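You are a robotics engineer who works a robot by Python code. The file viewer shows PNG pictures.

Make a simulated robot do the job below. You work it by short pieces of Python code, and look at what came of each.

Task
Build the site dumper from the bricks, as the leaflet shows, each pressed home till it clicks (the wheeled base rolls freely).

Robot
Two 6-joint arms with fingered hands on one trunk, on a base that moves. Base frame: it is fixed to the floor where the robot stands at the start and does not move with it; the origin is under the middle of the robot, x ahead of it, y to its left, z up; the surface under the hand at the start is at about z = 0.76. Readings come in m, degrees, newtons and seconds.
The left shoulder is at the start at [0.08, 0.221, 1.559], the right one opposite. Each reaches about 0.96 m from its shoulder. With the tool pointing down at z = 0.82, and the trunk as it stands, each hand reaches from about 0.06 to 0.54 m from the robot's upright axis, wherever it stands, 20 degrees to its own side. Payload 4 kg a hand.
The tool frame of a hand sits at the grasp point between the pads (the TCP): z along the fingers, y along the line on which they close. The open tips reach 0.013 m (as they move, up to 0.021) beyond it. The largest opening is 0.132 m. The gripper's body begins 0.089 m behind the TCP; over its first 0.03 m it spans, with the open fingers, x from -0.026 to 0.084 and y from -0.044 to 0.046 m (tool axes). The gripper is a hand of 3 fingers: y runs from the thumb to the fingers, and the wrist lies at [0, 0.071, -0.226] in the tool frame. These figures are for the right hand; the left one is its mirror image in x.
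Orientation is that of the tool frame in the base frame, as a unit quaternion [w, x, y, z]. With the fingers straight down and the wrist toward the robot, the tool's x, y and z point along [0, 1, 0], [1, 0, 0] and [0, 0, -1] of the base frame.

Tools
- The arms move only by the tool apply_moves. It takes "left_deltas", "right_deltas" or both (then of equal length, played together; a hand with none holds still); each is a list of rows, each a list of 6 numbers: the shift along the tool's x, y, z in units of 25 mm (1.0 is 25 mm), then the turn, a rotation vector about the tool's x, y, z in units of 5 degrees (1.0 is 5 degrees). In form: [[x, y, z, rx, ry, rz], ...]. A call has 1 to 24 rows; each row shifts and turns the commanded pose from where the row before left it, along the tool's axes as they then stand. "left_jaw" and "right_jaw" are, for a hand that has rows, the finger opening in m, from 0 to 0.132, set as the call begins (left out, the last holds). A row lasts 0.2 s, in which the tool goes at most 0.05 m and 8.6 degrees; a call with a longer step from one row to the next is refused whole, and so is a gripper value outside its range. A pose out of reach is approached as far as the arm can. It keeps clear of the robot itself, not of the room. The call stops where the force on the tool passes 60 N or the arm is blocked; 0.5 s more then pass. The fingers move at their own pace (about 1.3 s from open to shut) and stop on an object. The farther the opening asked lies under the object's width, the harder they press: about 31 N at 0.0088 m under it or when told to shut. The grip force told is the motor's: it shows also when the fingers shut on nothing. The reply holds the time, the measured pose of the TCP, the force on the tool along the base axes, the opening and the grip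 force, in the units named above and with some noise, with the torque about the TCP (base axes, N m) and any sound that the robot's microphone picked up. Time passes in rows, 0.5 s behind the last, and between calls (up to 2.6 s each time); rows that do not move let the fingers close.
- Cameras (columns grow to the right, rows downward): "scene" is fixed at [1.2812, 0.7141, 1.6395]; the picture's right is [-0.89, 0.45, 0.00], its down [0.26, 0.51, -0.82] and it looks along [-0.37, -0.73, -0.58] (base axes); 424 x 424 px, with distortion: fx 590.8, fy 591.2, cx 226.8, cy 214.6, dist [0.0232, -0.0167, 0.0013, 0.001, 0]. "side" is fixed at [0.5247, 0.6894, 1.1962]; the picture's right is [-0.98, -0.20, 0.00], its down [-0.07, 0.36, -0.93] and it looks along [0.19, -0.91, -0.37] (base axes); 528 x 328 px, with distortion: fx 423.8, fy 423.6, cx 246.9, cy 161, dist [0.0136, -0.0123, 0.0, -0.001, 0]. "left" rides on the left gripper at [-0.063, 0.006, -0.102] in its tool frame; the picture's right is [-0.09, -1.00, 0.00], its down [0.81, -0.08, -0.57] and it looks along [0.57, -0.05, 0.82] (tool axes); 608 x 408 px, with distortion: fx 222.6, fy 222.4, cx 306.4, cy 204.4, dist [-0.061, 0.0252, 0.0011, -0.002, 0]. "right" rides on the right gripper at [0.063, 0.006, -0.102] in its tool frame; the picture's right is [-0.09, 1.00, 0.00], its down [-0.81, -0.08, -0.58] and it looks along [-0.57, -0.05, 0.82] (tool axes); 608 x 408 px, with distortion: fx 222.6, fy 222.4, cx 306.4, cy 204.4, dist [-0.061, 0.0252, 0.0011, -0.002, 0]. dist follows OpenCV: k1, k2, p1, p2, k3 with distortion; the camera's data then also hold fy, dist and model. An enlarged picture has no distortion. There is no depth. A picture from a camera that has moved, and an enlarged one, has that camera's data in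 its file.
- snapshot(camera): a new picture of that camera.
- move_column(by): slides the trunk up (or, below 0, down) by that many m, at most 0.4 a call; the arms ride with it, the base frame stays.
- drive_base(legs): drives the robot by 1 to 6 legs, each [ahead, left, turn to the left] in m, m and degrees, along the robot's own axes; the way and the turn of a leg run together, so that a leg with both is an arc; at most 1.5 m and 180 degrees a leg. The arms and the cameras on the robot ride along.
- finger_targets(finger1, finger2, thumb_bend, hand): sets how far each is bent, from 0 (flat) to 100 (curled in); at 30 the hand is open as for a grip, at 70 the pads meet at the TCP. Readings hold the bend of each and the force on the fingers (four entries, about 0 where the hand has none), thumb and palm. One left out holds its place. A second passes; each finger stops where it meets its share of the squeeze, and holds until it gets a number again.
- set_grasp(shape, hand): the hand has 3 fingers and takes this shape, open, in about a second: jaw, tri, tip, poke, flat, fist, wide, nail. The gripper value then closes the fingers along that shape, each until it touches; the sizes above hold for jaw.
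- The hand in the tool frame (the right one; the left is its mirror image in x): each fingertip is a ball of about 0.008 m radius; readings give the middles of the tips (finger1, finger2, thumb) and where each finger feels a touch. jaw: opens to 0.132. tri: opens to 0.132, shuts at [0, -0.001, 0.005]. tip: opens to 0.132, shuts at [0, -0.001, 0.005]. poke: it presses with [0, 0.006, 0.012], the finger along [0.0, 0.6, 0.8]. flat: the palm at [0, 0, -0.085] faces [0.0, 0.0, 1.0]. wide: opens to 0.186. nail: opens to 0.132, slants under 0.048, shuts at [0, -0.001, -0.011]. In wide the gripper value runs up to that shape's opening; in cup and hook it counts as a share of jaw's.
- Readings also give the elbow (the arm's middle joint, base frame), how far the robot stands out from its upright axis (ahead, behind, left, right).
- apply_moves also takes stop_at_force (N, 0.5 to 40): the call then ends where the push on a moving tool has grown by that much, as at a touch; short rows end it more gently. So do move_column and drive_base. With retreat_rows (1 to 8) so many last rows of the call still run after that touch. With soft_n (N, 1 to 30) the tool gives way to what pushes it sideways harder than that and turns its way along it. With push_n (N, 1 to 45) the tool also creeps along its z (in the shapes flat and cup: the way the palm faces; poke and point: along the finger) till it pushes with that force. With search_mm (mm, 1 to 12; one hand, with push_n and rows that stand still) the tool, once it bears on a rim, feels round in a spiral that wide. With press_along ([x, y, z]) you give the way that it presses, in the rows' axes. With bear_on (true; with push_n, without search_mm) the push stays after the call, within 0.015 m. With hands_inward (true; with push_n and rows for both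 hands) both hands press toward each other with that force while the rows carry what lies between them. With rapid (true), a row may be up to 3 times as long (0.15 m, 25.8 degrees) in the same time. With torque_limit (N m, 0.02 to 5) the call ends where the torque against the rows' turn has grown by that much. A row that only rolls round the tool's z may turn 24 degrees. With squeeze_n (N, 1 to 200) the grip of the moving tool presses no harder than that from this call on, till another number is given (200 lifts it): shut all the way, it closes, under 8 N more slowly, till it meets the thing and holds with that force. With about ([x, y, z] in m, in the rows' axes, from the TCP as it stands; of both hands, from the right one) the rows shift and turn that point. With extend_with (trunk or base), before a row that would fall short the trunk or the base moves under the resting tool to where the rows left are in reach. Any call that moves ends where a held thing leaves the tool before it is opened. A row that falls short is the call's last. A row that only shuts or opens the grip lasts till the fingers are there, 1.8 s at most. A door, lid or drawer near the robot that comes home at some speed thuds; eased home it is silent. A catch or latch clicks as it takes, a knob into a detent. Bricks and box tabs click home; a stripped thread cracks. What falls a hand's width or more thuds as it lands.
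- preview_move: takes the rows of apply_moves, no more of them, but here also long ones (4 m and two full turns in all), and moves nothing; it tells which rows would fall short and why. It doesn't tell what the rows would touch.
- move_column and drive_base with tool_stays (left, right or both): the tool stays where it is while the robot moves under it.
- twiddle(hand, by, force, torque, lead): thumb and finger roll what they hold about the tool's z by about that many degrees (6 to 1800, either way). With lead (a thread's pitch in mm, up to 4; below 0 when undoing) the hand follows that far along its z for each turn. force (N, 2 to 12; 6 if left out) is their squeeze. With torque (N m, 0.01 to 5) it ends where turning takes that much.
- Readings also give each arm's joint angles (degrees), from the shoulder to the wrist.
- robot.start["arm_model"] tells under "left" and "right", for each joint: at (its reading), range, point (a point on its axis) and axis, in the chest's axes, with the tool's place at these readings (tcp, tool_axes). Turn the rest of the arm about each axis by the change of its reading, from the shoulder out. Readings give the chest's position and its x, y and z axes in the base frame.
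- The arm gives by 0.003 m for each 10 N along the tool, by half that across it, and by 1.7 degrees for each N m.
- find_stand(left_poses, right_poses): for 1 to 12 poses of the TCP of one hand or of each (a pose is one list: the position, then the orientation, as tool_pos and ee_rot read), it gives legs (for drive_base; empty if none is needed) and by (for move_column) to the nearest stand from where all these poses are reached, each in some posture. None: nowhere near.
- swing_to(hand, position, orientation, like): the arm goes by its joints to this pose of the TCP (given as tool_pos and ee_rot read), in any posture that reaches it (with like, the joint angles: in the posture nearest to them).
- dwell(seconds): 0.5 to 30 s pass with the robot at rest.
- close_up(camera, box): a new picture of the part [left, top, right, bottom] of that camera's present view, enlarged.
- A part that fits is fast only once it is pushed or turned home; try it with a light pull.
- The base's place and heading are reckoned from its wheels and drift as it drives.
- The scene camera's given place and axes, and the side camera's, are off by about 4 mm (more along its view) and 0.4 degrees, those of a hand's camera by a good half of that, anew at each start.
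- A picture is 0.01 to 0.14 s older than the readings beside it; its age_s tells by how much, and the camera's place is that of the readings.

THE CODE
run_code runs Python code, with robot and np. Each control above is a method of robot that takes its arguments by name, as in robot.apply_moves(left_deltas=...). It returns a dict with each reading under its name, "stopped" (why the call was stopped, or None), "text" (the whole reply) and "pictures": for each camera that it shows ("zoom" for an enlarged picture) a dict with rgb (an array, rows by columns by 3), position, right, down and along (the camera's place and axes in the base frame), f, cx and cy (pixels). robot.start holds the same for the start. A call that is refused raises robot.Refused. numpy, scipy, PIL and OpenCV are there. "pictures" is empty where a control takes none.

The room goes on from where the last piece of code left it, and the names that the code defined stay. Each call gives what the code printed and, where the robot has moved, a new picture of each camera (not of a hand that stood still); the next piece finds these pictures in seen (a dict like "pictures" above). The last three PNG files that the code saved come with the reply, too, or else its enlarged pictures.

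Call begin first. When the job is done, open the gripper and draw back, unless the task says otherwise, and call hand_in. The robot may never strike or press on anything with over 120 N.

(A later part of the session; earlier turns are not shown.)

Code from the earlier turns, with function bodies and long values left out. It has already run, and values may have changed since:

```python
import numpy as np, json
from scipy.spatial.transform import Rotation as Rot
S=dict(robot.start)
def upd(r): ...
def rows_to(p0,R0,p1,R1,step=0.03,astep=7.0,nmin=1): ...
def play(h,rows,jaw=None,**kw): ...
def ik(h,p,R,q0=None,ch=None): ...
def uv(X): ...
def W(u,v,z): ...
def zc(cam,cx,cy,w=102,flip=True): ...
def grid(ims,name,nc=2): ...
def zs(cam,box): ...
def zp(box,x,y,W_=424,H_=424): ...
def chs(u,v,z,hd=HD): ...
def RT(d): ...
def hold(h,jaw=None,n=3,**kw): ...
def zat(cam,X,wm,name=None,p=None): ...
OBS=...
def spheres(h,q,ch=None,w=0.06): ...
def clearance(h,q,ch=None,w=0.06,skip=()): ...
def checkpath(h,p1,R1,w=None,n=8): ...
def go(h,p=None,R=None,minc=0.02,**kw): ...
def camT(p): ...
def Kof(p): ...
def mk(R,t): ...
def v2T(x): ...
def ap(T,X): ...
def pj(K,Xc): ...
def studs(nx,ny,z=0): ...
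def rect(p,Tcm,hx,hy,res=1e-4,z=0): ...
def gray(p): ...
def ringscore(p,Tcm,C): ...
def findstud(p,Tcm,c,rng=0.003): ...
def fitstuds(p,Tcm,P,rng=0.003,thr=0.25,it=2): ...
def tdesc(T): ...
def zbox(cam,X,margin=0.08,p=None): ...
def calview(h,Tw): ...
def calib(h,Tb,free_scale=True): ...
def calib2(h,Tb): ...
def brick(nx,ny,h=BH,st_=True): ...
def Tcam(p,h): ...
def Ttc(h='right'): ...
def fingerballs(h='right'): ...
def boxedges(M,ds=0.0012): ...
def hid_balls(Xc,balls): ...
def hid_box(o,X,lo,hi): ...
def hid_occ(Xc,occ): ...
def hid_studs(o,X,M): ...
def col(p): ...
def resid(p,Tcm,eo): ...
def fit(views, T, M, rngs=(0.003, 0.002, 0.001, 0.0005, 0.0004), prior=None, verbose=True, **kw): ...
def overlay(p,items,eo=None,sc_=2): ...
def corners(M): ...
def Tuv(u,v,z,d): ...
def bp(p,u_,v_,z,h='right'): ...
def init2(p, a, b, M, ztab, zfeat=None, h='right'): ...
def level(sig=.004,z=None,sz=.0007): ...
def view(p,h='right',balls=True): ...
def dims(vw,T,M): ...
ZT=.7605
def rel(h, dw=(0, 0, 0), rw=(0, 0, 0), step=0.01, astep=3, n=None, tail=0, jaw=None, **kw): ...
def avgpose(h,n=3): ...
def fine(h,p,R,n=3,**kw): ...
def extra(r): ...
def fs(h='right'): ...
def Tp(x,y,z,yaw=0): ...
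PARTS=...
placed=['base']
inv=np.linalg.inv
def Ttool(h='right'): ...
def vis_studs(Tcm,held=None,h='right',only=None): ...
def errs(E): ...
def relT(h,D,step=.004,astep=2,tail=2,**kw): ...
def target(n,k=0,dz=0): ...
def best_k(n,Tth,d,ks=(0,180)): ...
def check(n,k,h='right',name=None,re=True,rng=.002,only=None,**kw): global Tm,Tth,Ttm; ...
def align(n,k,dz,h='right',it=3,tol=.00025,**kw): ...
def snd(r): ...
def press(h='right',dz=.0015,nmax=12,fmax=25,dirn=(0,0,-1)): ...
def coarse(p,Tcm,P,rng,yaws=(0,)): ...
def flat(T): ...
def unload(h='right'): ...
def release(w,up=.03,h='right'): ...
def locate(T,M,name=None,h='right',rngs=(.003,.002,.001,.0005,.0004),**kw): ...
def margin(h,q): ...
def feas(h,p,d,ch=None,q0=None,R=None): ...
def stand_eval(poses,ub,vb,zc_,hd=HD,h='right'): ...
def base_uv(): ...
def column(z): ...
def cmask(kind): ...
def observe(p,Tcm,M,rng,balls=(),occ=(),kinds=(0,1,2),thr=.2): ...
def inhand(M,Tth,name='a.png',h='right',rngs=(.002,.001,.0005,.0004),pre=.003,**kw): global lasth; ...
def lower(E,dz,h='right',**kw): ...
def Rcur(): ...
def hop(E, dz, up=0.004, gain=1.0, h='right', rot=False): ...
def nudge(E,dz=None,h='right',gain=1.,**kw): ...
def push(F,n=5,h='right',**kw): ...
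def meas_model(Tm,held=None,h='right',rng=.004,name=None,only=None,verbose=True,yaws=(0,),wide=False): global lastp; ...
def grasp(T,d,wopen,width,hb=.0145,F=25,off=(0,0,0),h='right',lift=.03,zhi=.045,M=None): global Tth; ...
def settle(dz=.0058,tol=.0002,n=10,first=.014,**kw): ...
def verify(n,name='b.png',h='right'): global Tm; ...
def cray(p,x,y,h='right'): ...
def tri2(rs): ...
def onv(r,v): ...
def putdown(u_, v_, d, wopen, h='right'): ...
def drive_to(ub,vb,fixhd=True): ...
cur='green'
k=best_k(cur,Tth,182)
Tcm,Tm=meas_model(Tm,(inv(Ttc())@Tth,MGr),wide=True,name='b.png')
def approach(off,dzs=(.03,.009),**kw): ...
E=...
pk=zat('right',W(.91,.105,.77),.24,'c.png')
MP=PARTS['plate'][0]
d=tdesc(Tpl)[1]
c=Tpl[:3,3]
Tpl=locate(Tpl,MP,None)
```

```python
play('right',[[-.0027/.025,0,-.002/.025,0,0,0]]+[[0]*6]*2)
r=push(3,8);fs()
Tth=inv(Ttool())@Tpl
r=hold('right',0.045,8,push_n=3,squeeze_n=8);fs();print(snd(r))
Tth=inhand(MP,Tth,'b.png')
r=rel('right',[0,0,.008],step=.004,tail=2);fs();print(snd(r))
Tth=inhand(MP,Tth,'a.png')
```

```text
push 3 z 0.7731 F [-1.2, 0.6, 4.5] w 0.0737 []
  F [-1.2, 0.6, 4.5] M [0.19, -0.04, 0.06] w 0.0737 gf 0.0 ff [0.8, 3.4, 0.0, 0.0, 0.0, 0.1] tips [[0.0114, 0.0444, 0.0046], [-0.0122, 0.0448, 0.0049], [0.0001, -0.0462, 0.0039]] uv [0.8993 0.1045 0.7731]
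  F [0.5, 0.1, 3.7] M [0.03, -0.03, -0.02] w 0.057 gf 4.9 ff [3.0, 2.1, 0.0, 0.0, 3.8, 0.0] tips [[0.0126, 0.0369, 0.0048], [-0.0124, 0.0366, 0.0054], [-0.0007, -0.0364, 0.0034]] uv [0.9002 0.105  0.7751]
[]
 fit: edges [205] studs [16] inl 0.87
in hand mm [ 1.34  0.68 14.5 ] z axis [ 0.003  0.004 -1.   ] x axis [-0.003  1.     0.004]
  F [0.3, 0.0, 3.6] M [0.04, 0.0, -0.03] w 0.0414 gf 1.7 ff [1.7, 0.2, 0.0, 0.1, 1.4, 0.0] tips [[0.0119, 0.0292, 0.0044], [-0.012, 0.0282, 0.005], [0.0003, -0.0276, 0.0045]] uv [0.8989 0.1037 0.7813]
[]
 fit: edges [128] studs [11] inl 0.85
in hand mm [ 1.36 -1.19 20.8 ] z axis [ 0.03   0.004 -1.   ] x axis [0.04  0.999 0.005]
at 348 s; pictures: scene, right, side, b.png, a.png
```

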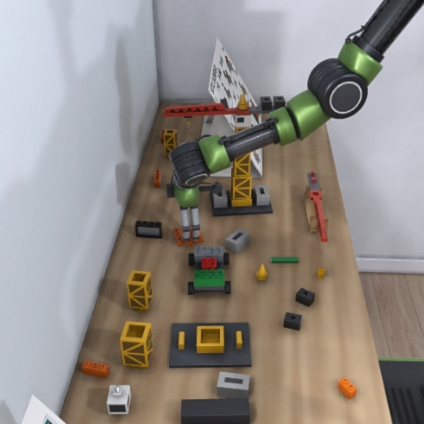

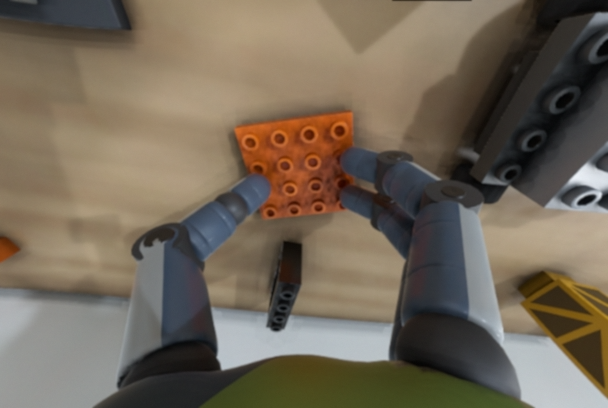

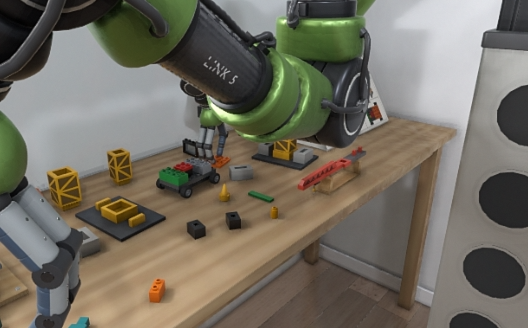

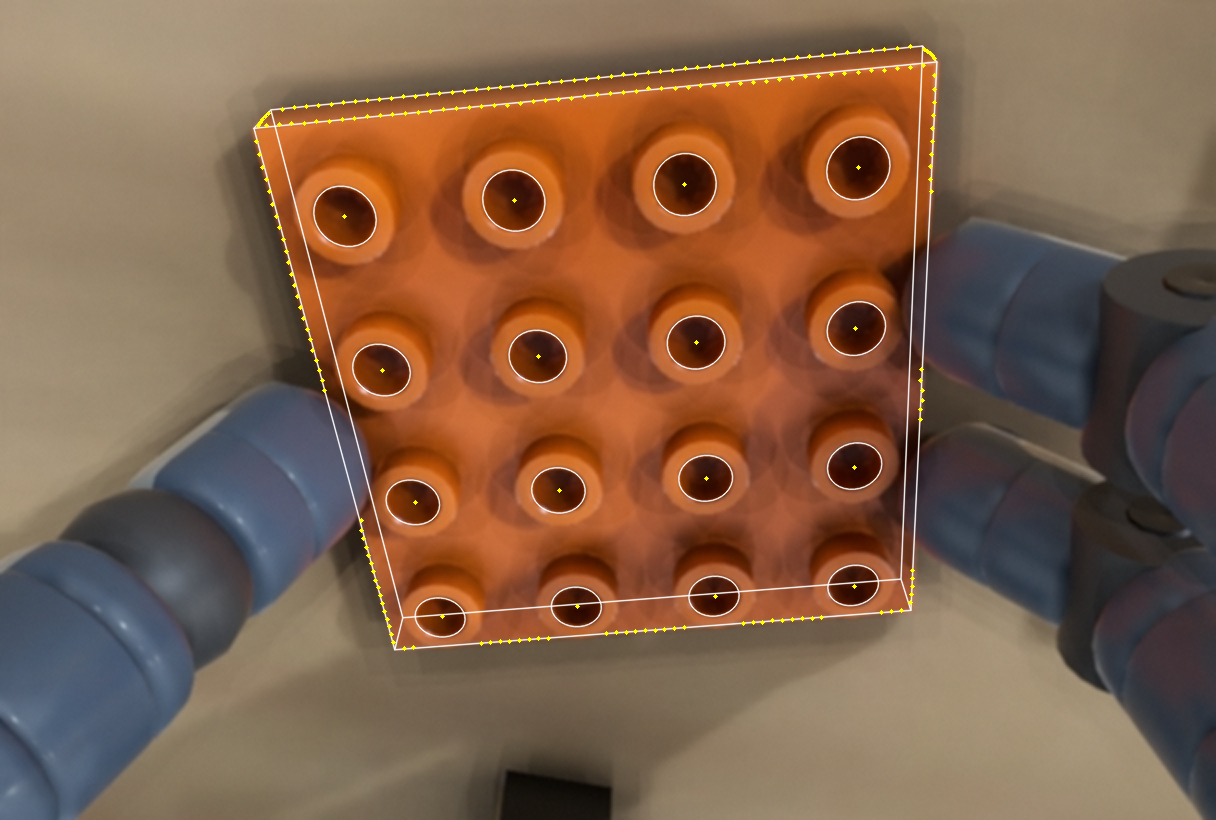

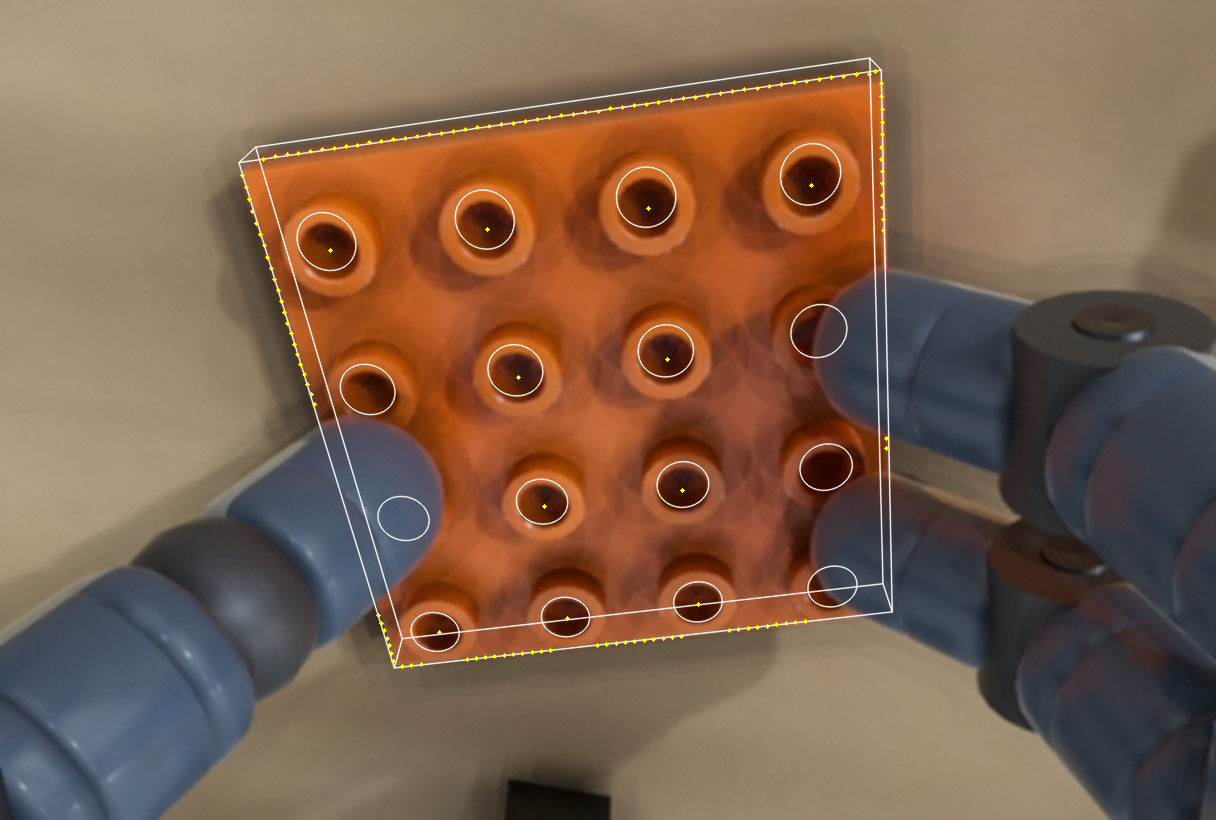

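```python
rel('right',[0,0,.004],tail=1);hold('right',.07,4,squeeze_n=200);rel('right',[0,0,.035],tail=1)
upd(robot.set_grasp(shape='nail',hand='right'))
for w in(.074,.068,.064,.060,.056,.052,.048,.044,.05,.056,.062):
    hold('right',w,8 if w==.074 else 4);print(w,S['right_grip_width'],S['right_fingertips'],S['right_bend'])
Tpl=locate(Tpl,MP,'b.png')
```

```text
STOPPED stopped in row 2 (right hand): the held thing left the tool; the commanded pose is now the measured one
0.074 0.0733 [[0.0119, 0.0451, 0.0055], [-0.0123, 0.0442, 0.0052], [0.0001, -0.047, 0.004]] [48.0, 48.0, 48.0]
0.068 0.0685 [[0.0115, 0.0411, 0.0028], [-0.0117, 0.0402, 0.003], [0.0004, -0.0421, 0.0017]] [51.0, 51.0, 48.0]
0.064 0.0642 [[0.0114, 0.0389, -0.0004], [-0.0126, 0.0402, 0.0], [-0.0002, -0.0411, -0.0014]] [52.0, 52.0, 48.0]
0.06 0.0604 [[0.0114, 0.0376, -0.0023], [-0.0125, 0.0378, -0.0033], [-0.0005, -0.0386, -0.004]] [53.0, 53.0, 48.0]
0.056 0.0567 [[0.0125, 0.0347, -0.0053], [-0.0125, 0.0346, -0.0046], [0.0003, -0.0355, -0.006]] [56.0, 56.0, 48.0]
0.052 0.0526 [[0.0125, 0.0326, -0.0081], [-0.0121, 0.0339, -0.0085], [0.0006, -0.0359, -0.009]] [57.0, 57.0, 48.0]
0.048 0.048 [[0.0116, 0.0317, -0.0112], [-0.0116, 0.0319, -0.0113], [-0.0007, -0.032, -0.0116]] [59.0, 59.0, 48.0]
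0.044 0.0437 [[0.0124, 0.0293, -0.0107], [-0.0127, 0.0305, -0.0105], [-0.0002, -0.0313, -0.0117]] [60.0, 60.0, 48.0]
0.05 0.05 [[0.0125, 0.0329, -0.0089], [-0.0119, 0.0334, -0.0097], [-0.0002, -0.0331, -0.011]] [58.0, 58.0, 48.0]
0.056 0.0557 [[0.0112, 0.036, -0.0051], [-0.0125, 0.036, -0.0064], [-0.0004, -0.0368, -0.0063]] [55.0, 55.0, 48.0]
0.062 0.0615 [[0.0122, 0.039, -0.0025], [-0.0125, 0.0391, -0.0018], [0.0002, -0.0402, -0.003]] [52.0, 52.0, 48.0]
 fit: edges [270] studs [16] inl 0.91
located [0.8984 0.1017 0.7602] 107.51 [-0.004  0.002  1.   ]
at 368 s; pictures: scene, right, side, b.png
```

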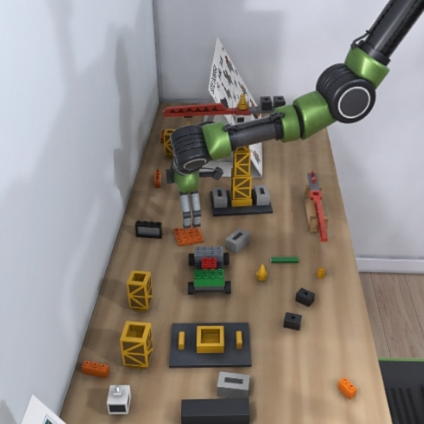

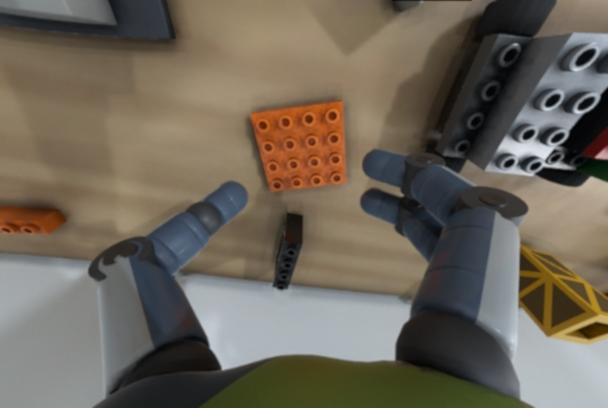

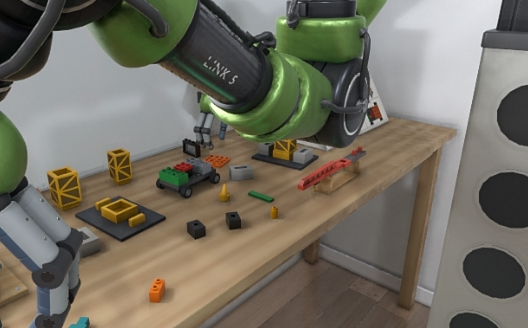

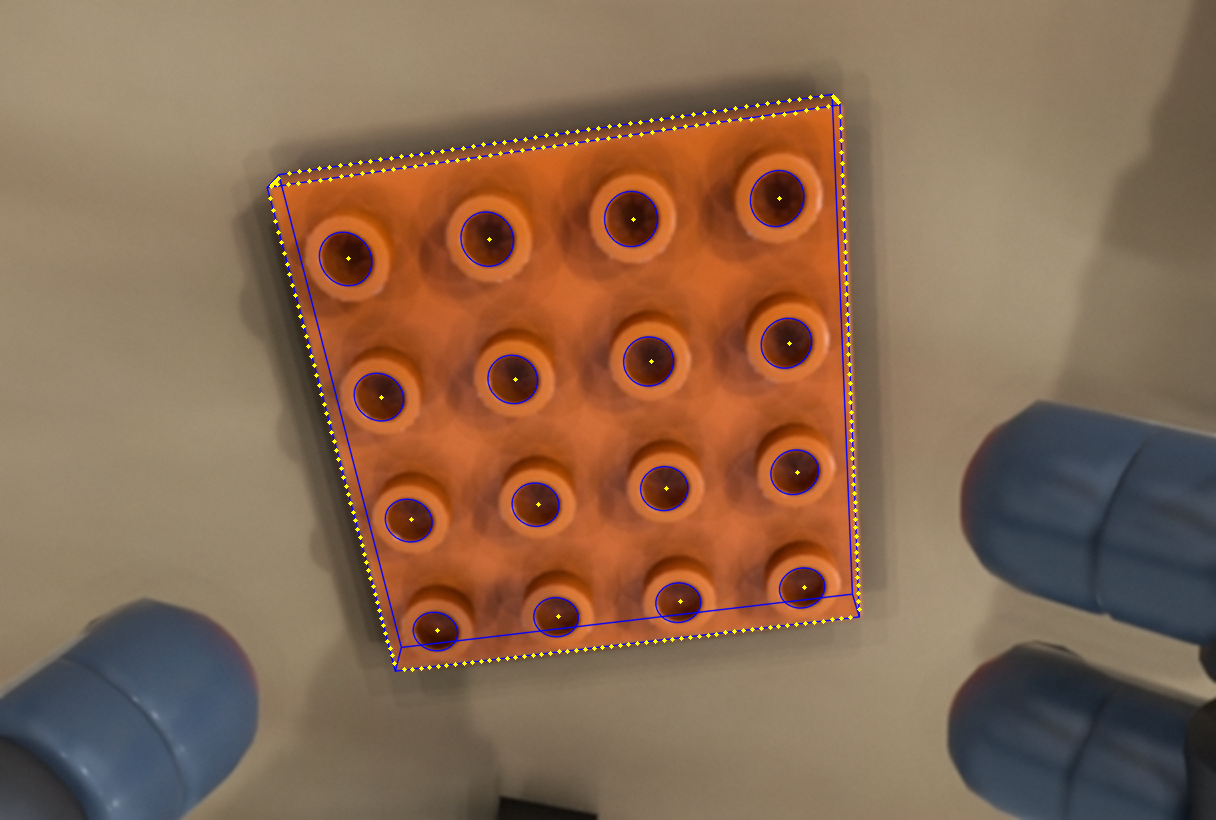

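```python
def center_on(T,M,d,z,off=(0,0),it=4,tol=.0005):
    # visual servo of the TCP over a part lying on the table
    for i in range(it):
        p=zbox('right',ap(T,corners(M)),.15);vw=view(p);T,_=fit([vw],T,M,prior=level(.002,ZT,.0007),rngs=(.002,.001,.0005),verbose=False)
        Tt=Ttc()@vw[1]@T;e=Tt[:3,3]-[off[0],off[1],z];print(' part in tool mm',(Tt[:3,3]*1e3).round(1),tdesc(T)[1])
        if np.linalg.norm(e[:2])<tol and abs(e[2])<.002: break
        play('right',rows_to(np.zeros(3),np.eye(3),e,np.eye(3),.005)+[[0]*6]*2)
    return T,Tt
d=tdesc(Tpl)[1];hold('right',.065,4)
fine('right',Tpl[:3,3]+[0,0,.035],RT(d))
Tpl,Tth=center_on(Tpl,MP,d,.020,off=(0,-.0005))
r=push(3,10);fs()
hold('right',.061,2);r=push(4,8);fs()
Tth=inhand(MP,inv(Ttool())@Tpl,'b.png')
```

```text
part in tool mm [-0.9  1.3 33.8] 107.49
 part in tool mm [ 0.4  0.1 20.3] 107.4
 part in tool mm [ 0.6 -0.7 19.5] 107.28
 part in tool mm [ 0.5 -0.6 19.5] 107.31
push 3 z 0.7688 F [-0.5, -0.3, 3.6] w 0.0652 []
  F [-0.5, -0.3, 3.6] M [0.13, -0.01, 0.02] w 0.0652 gf 0.0 ff [0.9, 2.5, 0.1, 0.0, 0.1, 0.1] tips [[0.0112, 0.0402, -0.0005], [-0.0121, 0.0393, 0.0], [-0.0001, -0.0408, -0.001]] uv [0.8985 0.1026 0.7688]
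push 4 z 0.7690 F [0.5, 0.6, 4.5] w 0.0605 []
  F [0.5, 0.6, 4.5] M [0.06, -0.01, 0.0] w 0.0605 gf 1.0 ff [2.4, 0.9, 0.0, 0.1, 1.0, 0.1] tips [[0.0124, 0.0377, -0.0021], [-0.0122, 0.0379, -0.0024], [-0.0006, -0.0388, -0.0033]] uv [0.8975 0.1036 0.769 ]
 fit: edges [210] studs [16] inl 0.88
in hand mm [-0.87  0.55  6.78] z axis [ 0.008  0.004 -1.   ] x axis [0.004 1.    0.004]
at 380 s; pictures: scene, right, side, b.png
```

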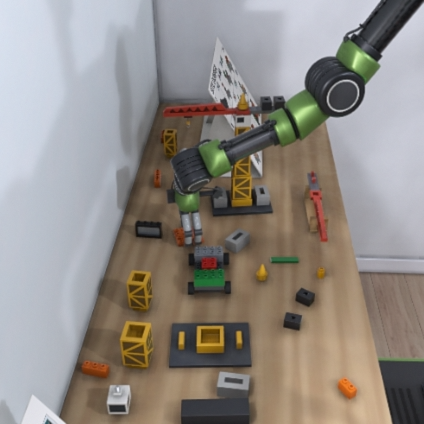

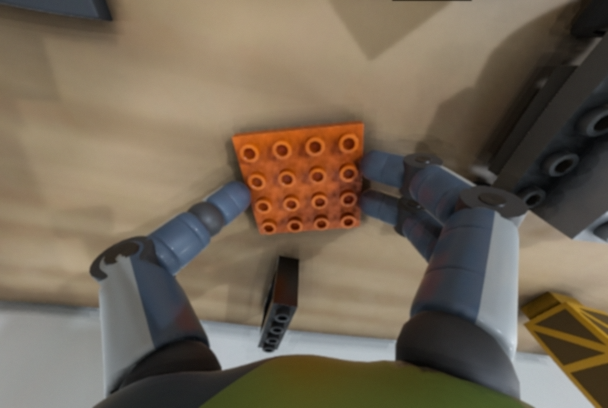

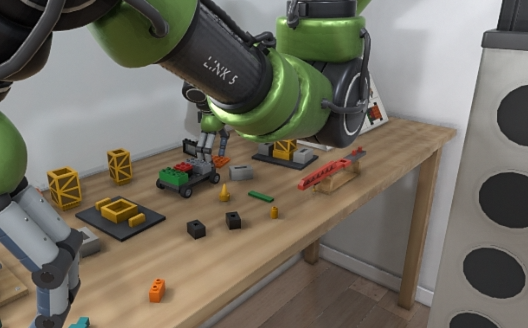

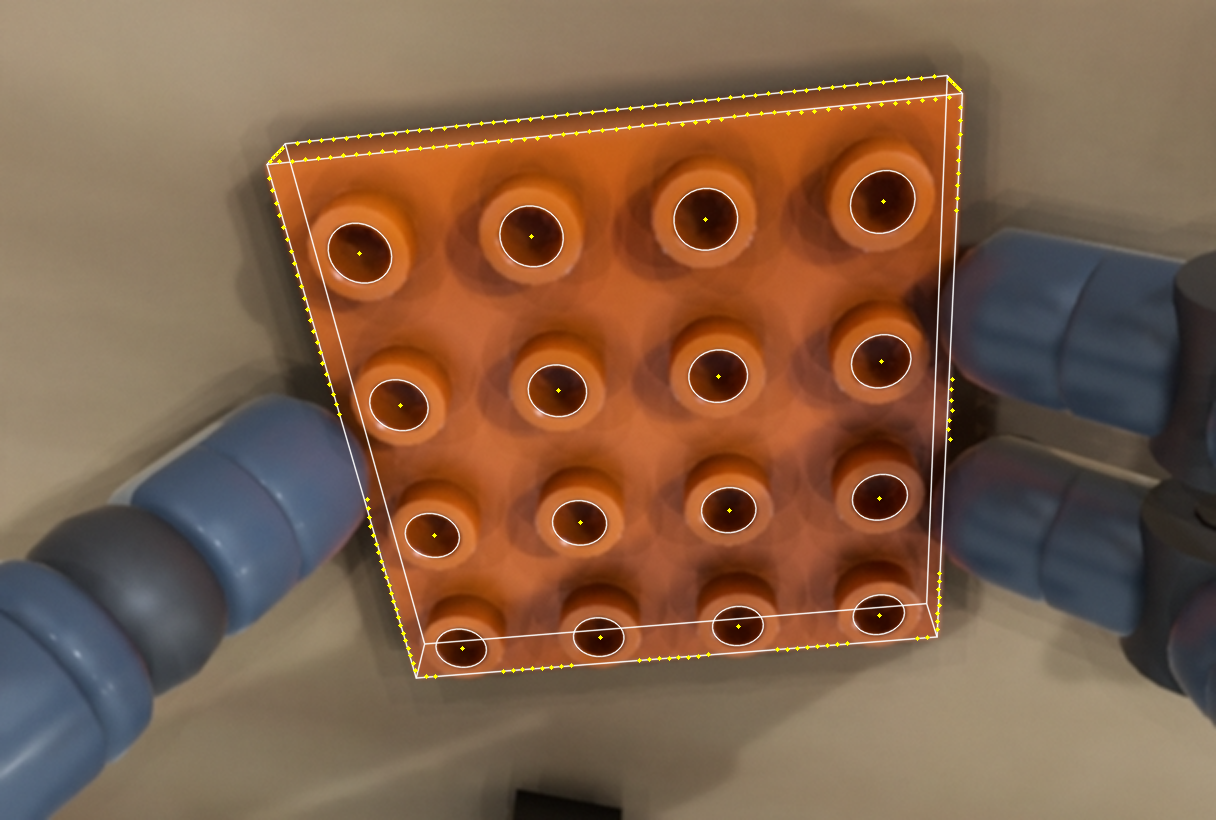

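```python
r=hold('right',0.0,8,push_n=4,squeeze_n=5);fs();print(snd(r))
Tth=inhand(MP,Tth,'b.png')
r=rel('right',[0,0,.008],step=.004,tail=3);fs();print(snd(r))
Tth=inhand(MP,Tth,'a.png');print(tdesc(Ttool()@Tth))
```

```text
F [0.6, 0.5, 3.5] M [0.03, -0.03, 0.01] w 0.0596 gf 5.4 ff [1.9, 2.4, 0.0, 0.1, 3.4, 0.0] tips [[0.0115, 0.0375, -0.0029], [-0.0123, 0.0372, -0.0039], [-0.0005, -0.0363, -0.0037]] uv [0.8976 0.1035 0.7689]
[]
 fit: edges [201] studs [16] inl 0.85
in hand mm [-0.8   0.56  6.66] z axis [ 0.006  0.003 -1.   ] x axis [0.004 1.    0.003]
STOPPED stopped in row 5 (right hand): the held thing left the tool; the commanded pose is now the measured one
  F [-0.5, 0.6, 0.0] M [0.02, 0.02, -0.01] w 0.047 gf 0.1 ff [0.1, 0.0, 0.0, 0.1, 0.0, 0.0] tips [[0.0113, 0.0319, -0.0107], [-0.0123, 0.0306, -0.0105], [-0.0001, -0.0318, -0.0121]] uv [0.8978 0.1033 0.773 ]
['stopped in row 5 (right hand): the held thing left the tool; the commanded pose is now the measured one']
 fit: edges [127] studs [13] inl 0.81
in hand mm [-0.17 -0.19 11.85] z axis [ 0.035  0.009 -0.999] x axis [0.005 1.    0.009]
(array([0.898 , 0.1032, 0.7612]), np.float64(107.61), array([-0.031,  0.016,  0.999]))
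at 383 s; pictures: scene, right, side, b.png, a.png
```

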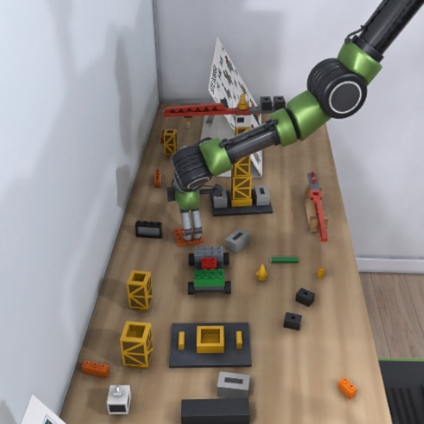

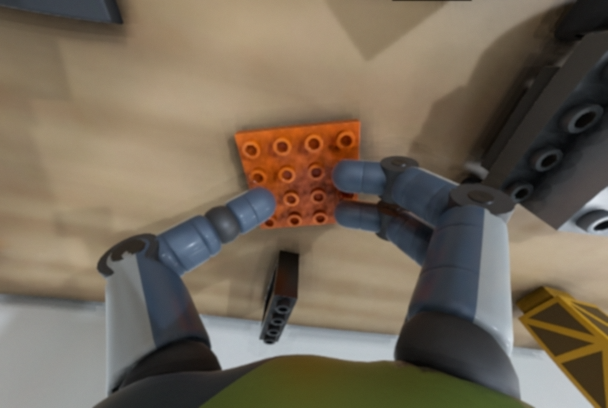

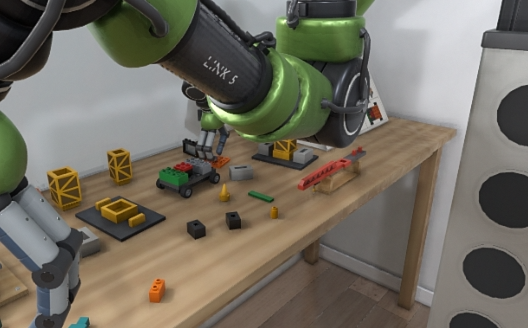

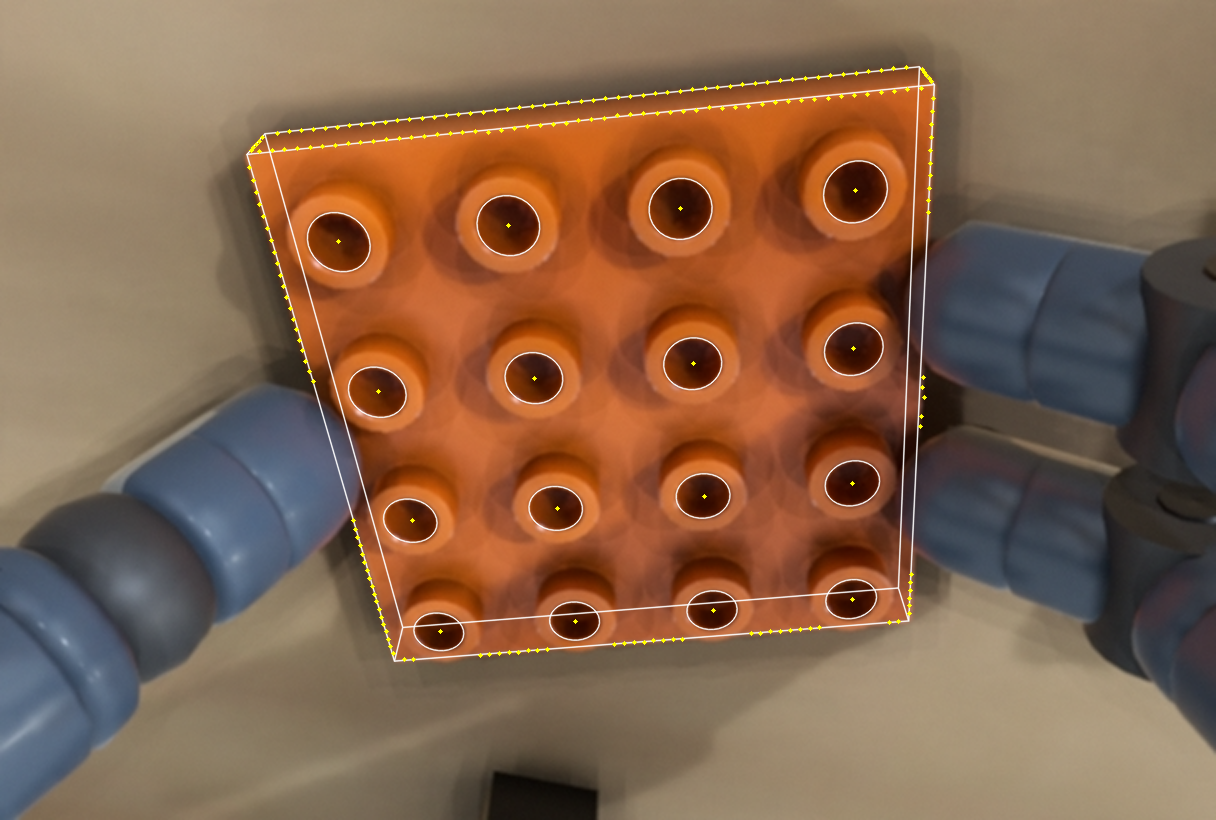

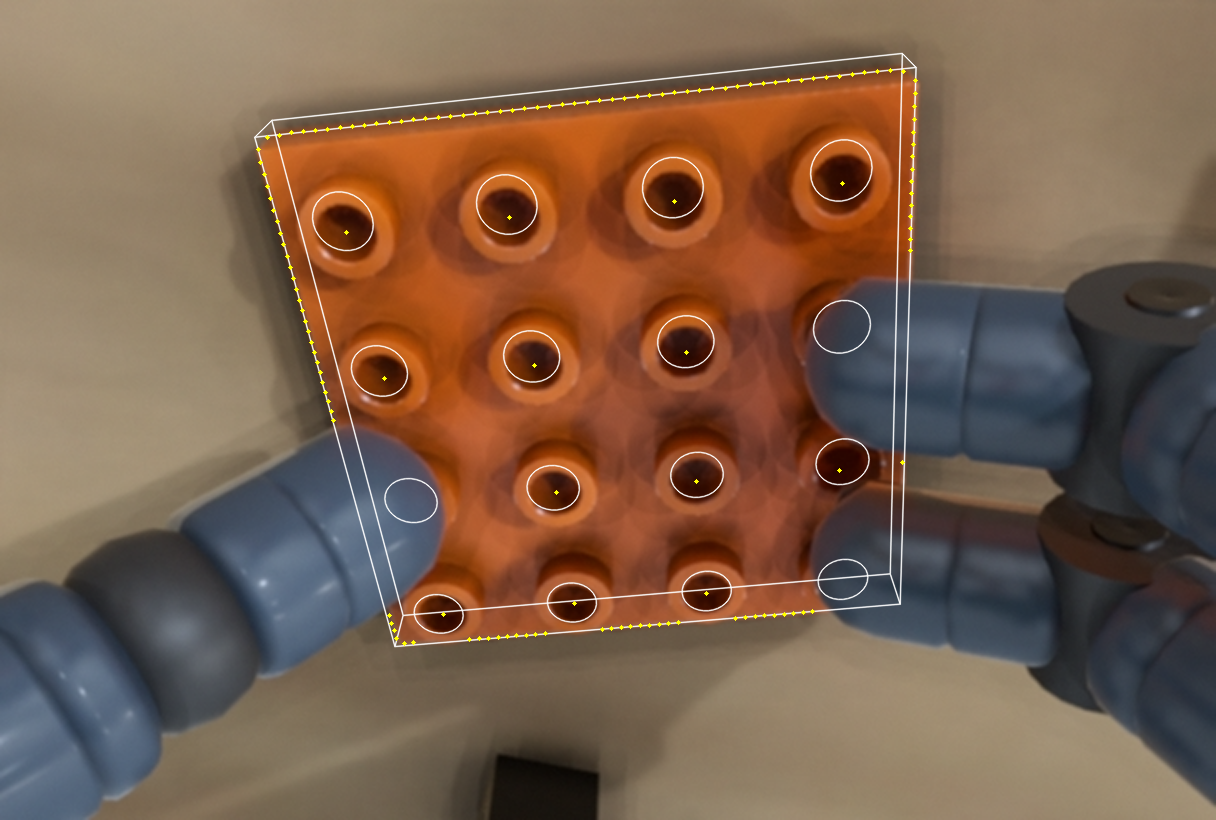

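```python
rel('right',[0,0,.03],tail=1);upd(robot.set_grasp(shape='jaw',hand='right'));hold('right',.072,8,squeeze_n=200)
Tpl=locate(Tpl,MP,None);d=tdesc(Tpl)[1]
Rg=RT(d)@Rot.from_euler('x',-1.2,degrees=True).as_matrix()
fine('right',Tpl[:3,3]+[0,0,.032],Rg)
Tpl,Tth=center_on(Tpl,MP,d,.019,off=(0,0))
r=push(4,10);fs()
hold('right',.066,3);fs()
r=push(12,8,bear_on=True);fs()
Tth=inhand(MP,inv(Ttool())@Tpl,'b.png')
```

```text
fit: edges [258] studs [16] inl 0.89
located [0.8986 0.1039 0.7607] 107.62 [-0.004  0.003  1.   ]
 part in tool mm [-0.8 -0.5 33.4] 107.68
 part in tool mm [-0.7 -0.6 19.1] 107.7
 part in tool mm [ 0.3 -1.  19.3] 107.66
 part in tool mm [ 0.4 -0.9 19.4] 107.75
push 4 z 0.7751 F [-2.6, 0.8, 4.3] w 0.0715 []
  F [-2.6, 0.8, 4.3] M [-0.13, 0.07, -0.05] w 0.0715 gf 0.1 ff [0.0, 0.0, 0.0, 0.1, 3.6, 0.1] tips [[0.0118, 0.0442, 0.004], [-0.0113, 0.0443, 0.0047], [-0.0003, -0.0446, 0.0045]] uv [0.8989 0.1024 0.7751]
  F [-0.8, 0.9, 4.8] M [-0.16, 0.01, -0.01] w 0.069 gf 0.0 ff [0.0, 0.0, 0.0, 0.0, 4.5, 0.1] tips [[0.0119, 0.0407, 0.0052], [-0.0125, 0.041, 0.0055], [-0.0001, -0.044, 0.0058]] uv [0.8992 0.1031 0.7751]
push 12 z 0.7737 F [-1.4, 0.3, 11.2] w 0.0672 []
  F [-1.4, 0.3, 11.2] M [-0.27, 0.09, -0.06] w 0.0672 gf 0.0 ff [1.6, 1.4, 0.0, 0.0, 9.0, 0.0] tips [[0.0121, 0.0422, 0.005], [-0.0125, 0.041, 0.0055], [0.0004, -0.0437, 0.0043]] uv [0.9019 0.1023 0.7737]
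 fit: edges [234] studs [16] inl 0.84
in hand mm [ 1.05  1.57 13.64] z axis [ 0.003  0.018 -1.   ] x axis [-0.004  1.     0.018]
at 400 s; pictures: scene, right, side, b.png
```

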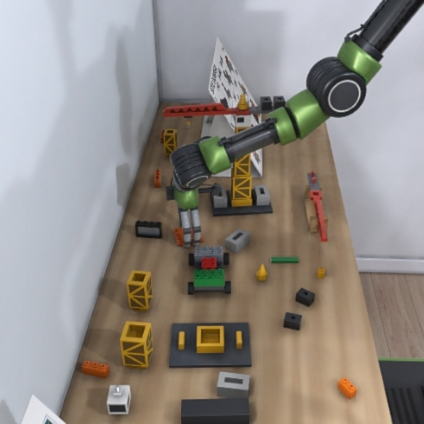

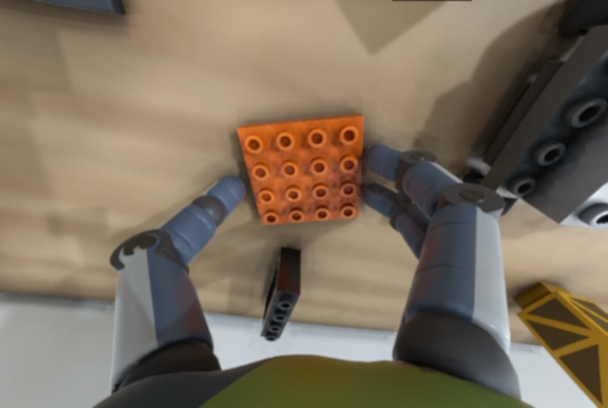

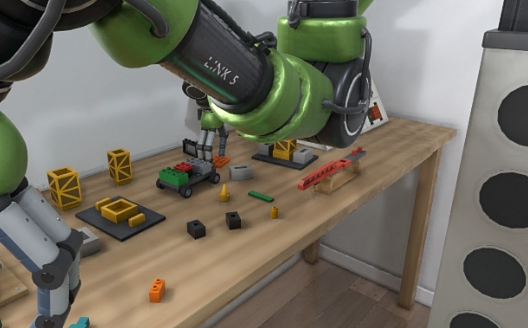

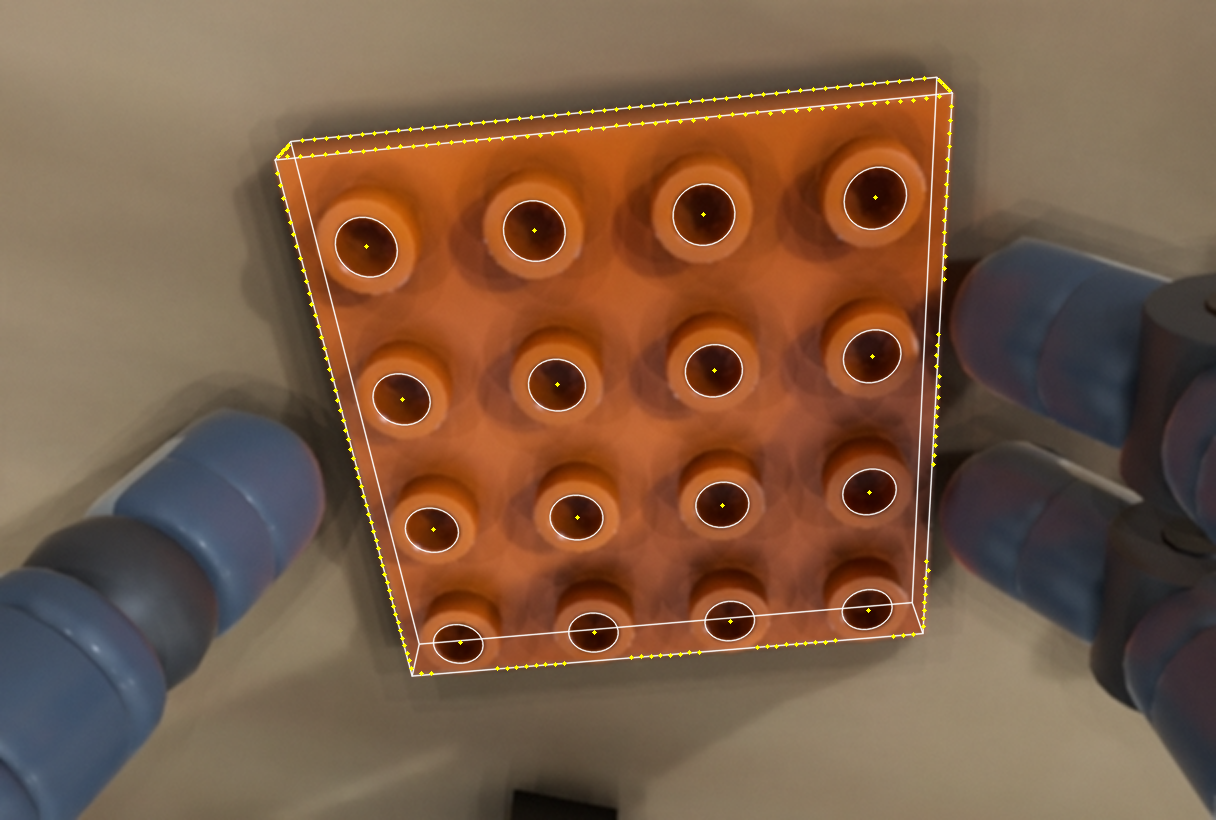

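```python
def tipgeo(T):
    t=ap(inv(T),np.array(S['right_fingertips']))*1e3;print(' tips in part frame',t.round(1).tolist())
play('right',[[0,0,0,.6/5,0,0]]+[[0]*6]*2);fs()
r=hold('right',0.05,8,squeeze_n=12);fs();print(snd(r))
Tth=inhand(MP,Tth,'b.png');tipgeo(Tth)
```

```text
F [-2.1, -0.1, 13.7] M [-0.16, 0.1, 0.0] w 0.0673 gf 0.1 ff [3.0, 3.0, 0.0, 0.0, 7.6, 0.0] tips [[0.0123, 0.0414, 0.0041], [-0.0125, 0.041, 0.0055], [0.0, -0.0426, 0.0054]] uv [0.902  0.1026 0.7739]
  F [-0.6, -0.4, 11.2] M [-0.07, 0.02, -0.01] w 0.0592 gf 4.8 ff [4.2, 3.1, 0.0, 0.1, 7.7, 0.1] tips [[0.0116, 0.0373, 0.0054], [-0.0115, 0.0373, 0.0046], [0.0, -0.0392, 0.0037]] uv [0.9017 0.103  0.7732]
[]
 fit: edges [213] studs [16] inl 0.88
in hand mm [ 2.24 -0.6  13.73] z axis [ 0.003  0.01  -1.   ] x axis [-0.013  1.     0.01 ]
 tips in part frame [[37.7, 9.8, 8.7], [38.0, -13.3, 9.5], [-38.7, -2.8, 9.6]]
at 403 s; pictures: scene, right, side, b.png
```

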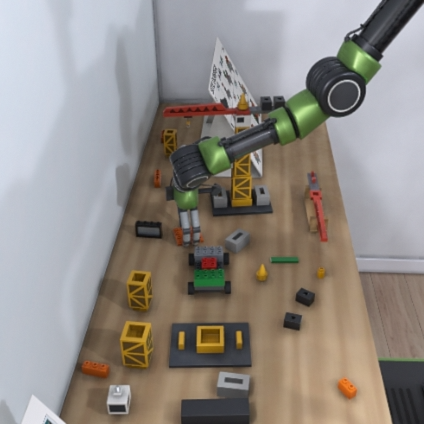

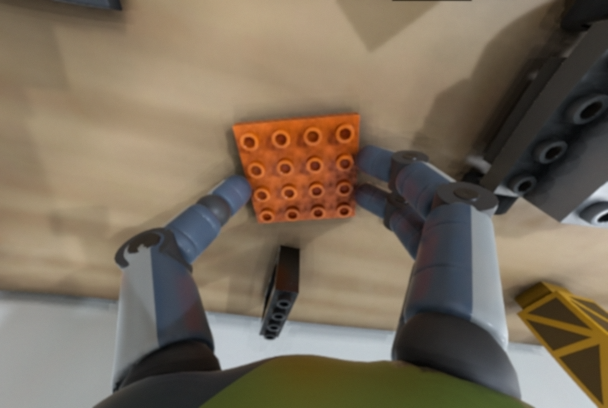

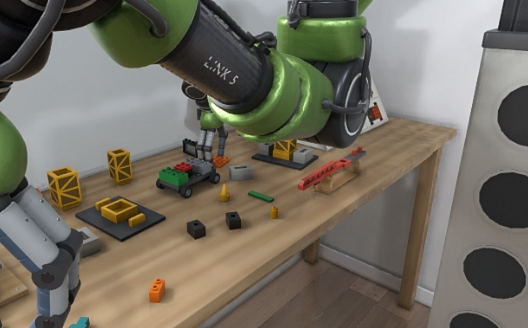

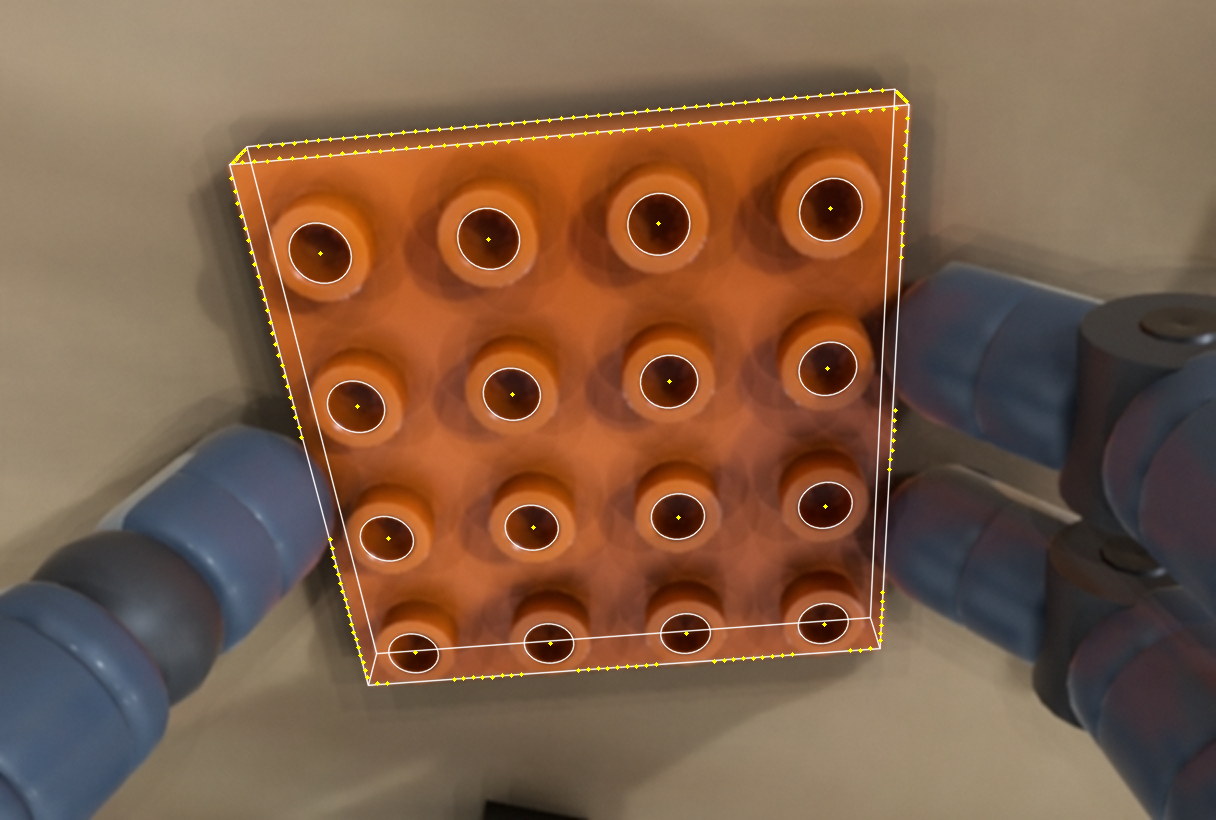

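```python
r=rel('right',[0,0,.009],step=.003,tail=3);fs();print(snd(r))
Tth=inhand(MP,Tth,'a.png');tipgeo(Tth);print(tdesc(Ttool()@Tth))
```

```text
F [0.1, 0.7, 3.3] M [0.04, 0.03, -0.03] w 0.047 gf 1.1 ff [1.7, 1.3, 0.0, 0.0, 3.4, 0.0] tips [[0.0121, 0.0322, 0.0049], [-0.0121, 0.0311, 0.0053], [0.0002, -0.0331, 0.0035]] uv [0.8997 0.1015 0.7797]
[]
 fit: edges [134] studs [12] inl 0.84
in hand mm [ 1.44 -1.01 18.14] z axis [ 0.028  0.006 -1.   ] x axis [0.019 1.    0.007]
 tips in part frame [[33.3, 9.6, 13.7], [31.8, -14.5, 12.7], [-32.2, -1.0, 14.4]]
(array([0.8986, 0.1002, 0.7616]), np.float64(108.89), array([-0.029,  0.006,  1.   ]))
at 405 s; pictures: scene, right, side, a.png
```

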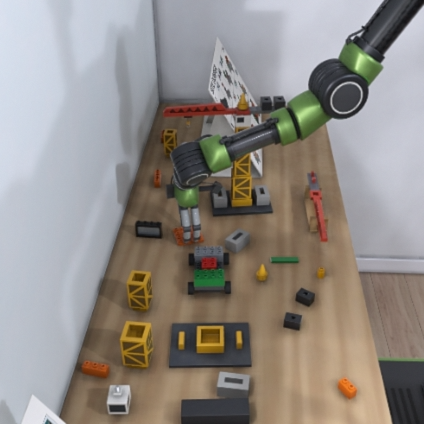

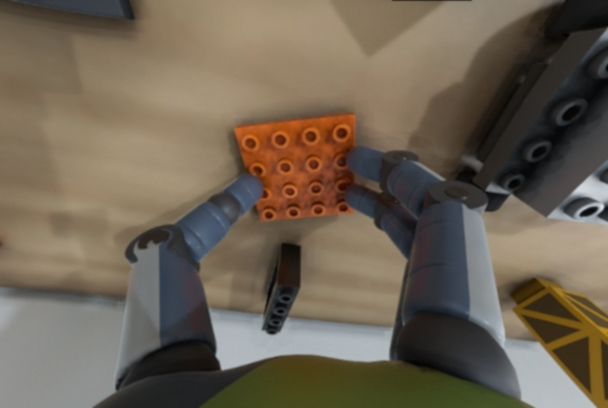

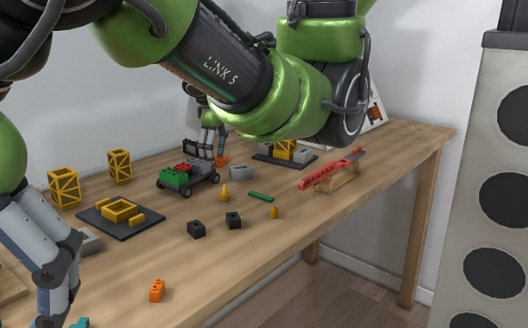

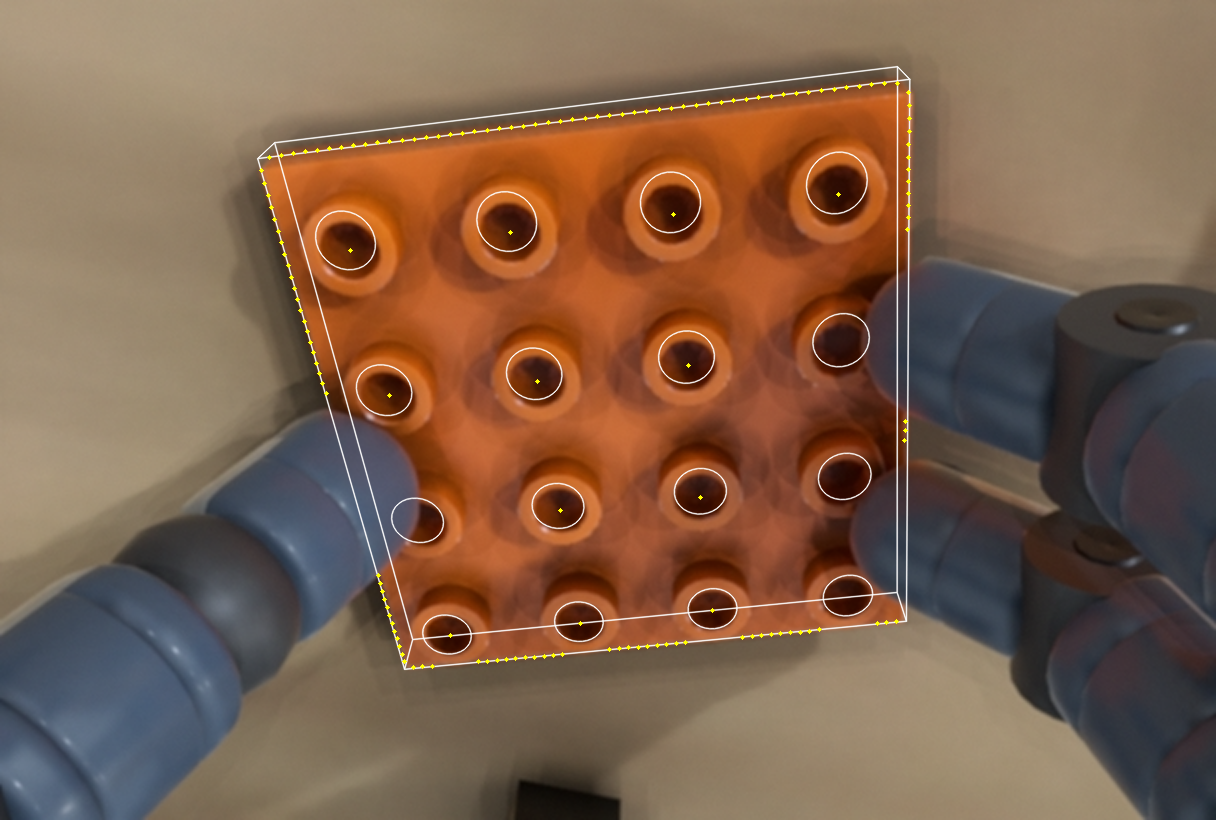

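```python
rel('right',[0,0,.006],tail=1);rel('right',[0,0,.025],tail=1);upd(robot.set_grasp(shape='nail',hand='right'));hold('right',.05,8,squeeze_n=200)
Tpl=locate(Tpl,MP,None,rngs=(.005,.003,.002,.001,.0005));d=tdesc(Tpl)[1]
fine('right',Tpl[:3,3]+[0,0,.024],RT(d))
Tpl,Tth=center_on(Tpl,MP,d,.014,off=(0,0))
r=push(3,12);fs()
Tth=inhand(MP,inv(Ttool())@Tpl,'b.png');tipgeo(Tth)
r=hold('right',0.0,8,push_n=3,squeeze_n=5);fs();print(snd(r))
Tth=inhand(MP,Tth,'a.png');tipgeo(Tth)
```

```text
STOPPED stopped in row 2 (right hand): the held thing left the tool; the commanded pose is now the measured one
 fit: edges [260] studs [16] inl 0.91
located [0.9003 0.0995 0.7592] 109.6 [-0.003  0.003  1.   ]
 part in tool mm [ 0.6 -1.7 23.7] 109.57
 part in tool mm [-0.4  0.5 14.4] 109.51
 part in tool mm [-0.4  0.4 14.5] 109.47
 part in tool mm [ 0.  -0.3 12.4] 109.49
push 3 z 0.7654 F [-0.1, 0.8, 2.1] w 0.0504 []
  F [-0.1, 0.8, 2.1] M [0.02, 0.0, 0.01] w 0.0504 gf 0.0 ff [2.3, 0.2, 0.1, 0.1, 0.2, 0.0] tips [[0.0112, 0.033, -0.0087], [-0.0124, 0.034, -0.0094], [0.0007, -0.0347, -0.0105]] uv [0.8997 0.0994 0.7654]
 fit: edges [192] studs [15] inl 0.87
in hand mm [ 0.58 -0.21  5.29] z axis [ 0.005  0.005 -1.   ] x axis [-0.002  1.     0.005]
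 tips in part frame [[33.1, 10.6, 14.2], [34.2, -13.0, 14.8], [-34.6, -0.0, 15.6]]
  F [0.3, -1.3, 2.5] M [0.0, 0.01, -0.01] w 0.0443 gf 5.3 ff [2.0, 1.9, 0.0, 0.0, 5.4, 0.1] tips [[0.0111, 0.0316, -0.0113], [-0.012, 0.0312, -0.0098], [0.0001, -0.0299, -0.0111]] uv [0.8998 0.0992 0.765 ]
[]
 fit: edges [186] studs [11] inl 0.91
in hand mm [ 0.04 -1.74  4.9 ] z axis [ 0.006  0.005 -1.   ] x axis [0.023 1.    0.005]
 tips in part frame [[33.5, 10.2, 16.4], [32.6, -12.9, 14.8], [-28.2, 0.6, 15.9]]
at 420 s; pictures: scene, right, side, b.png, a.png
```

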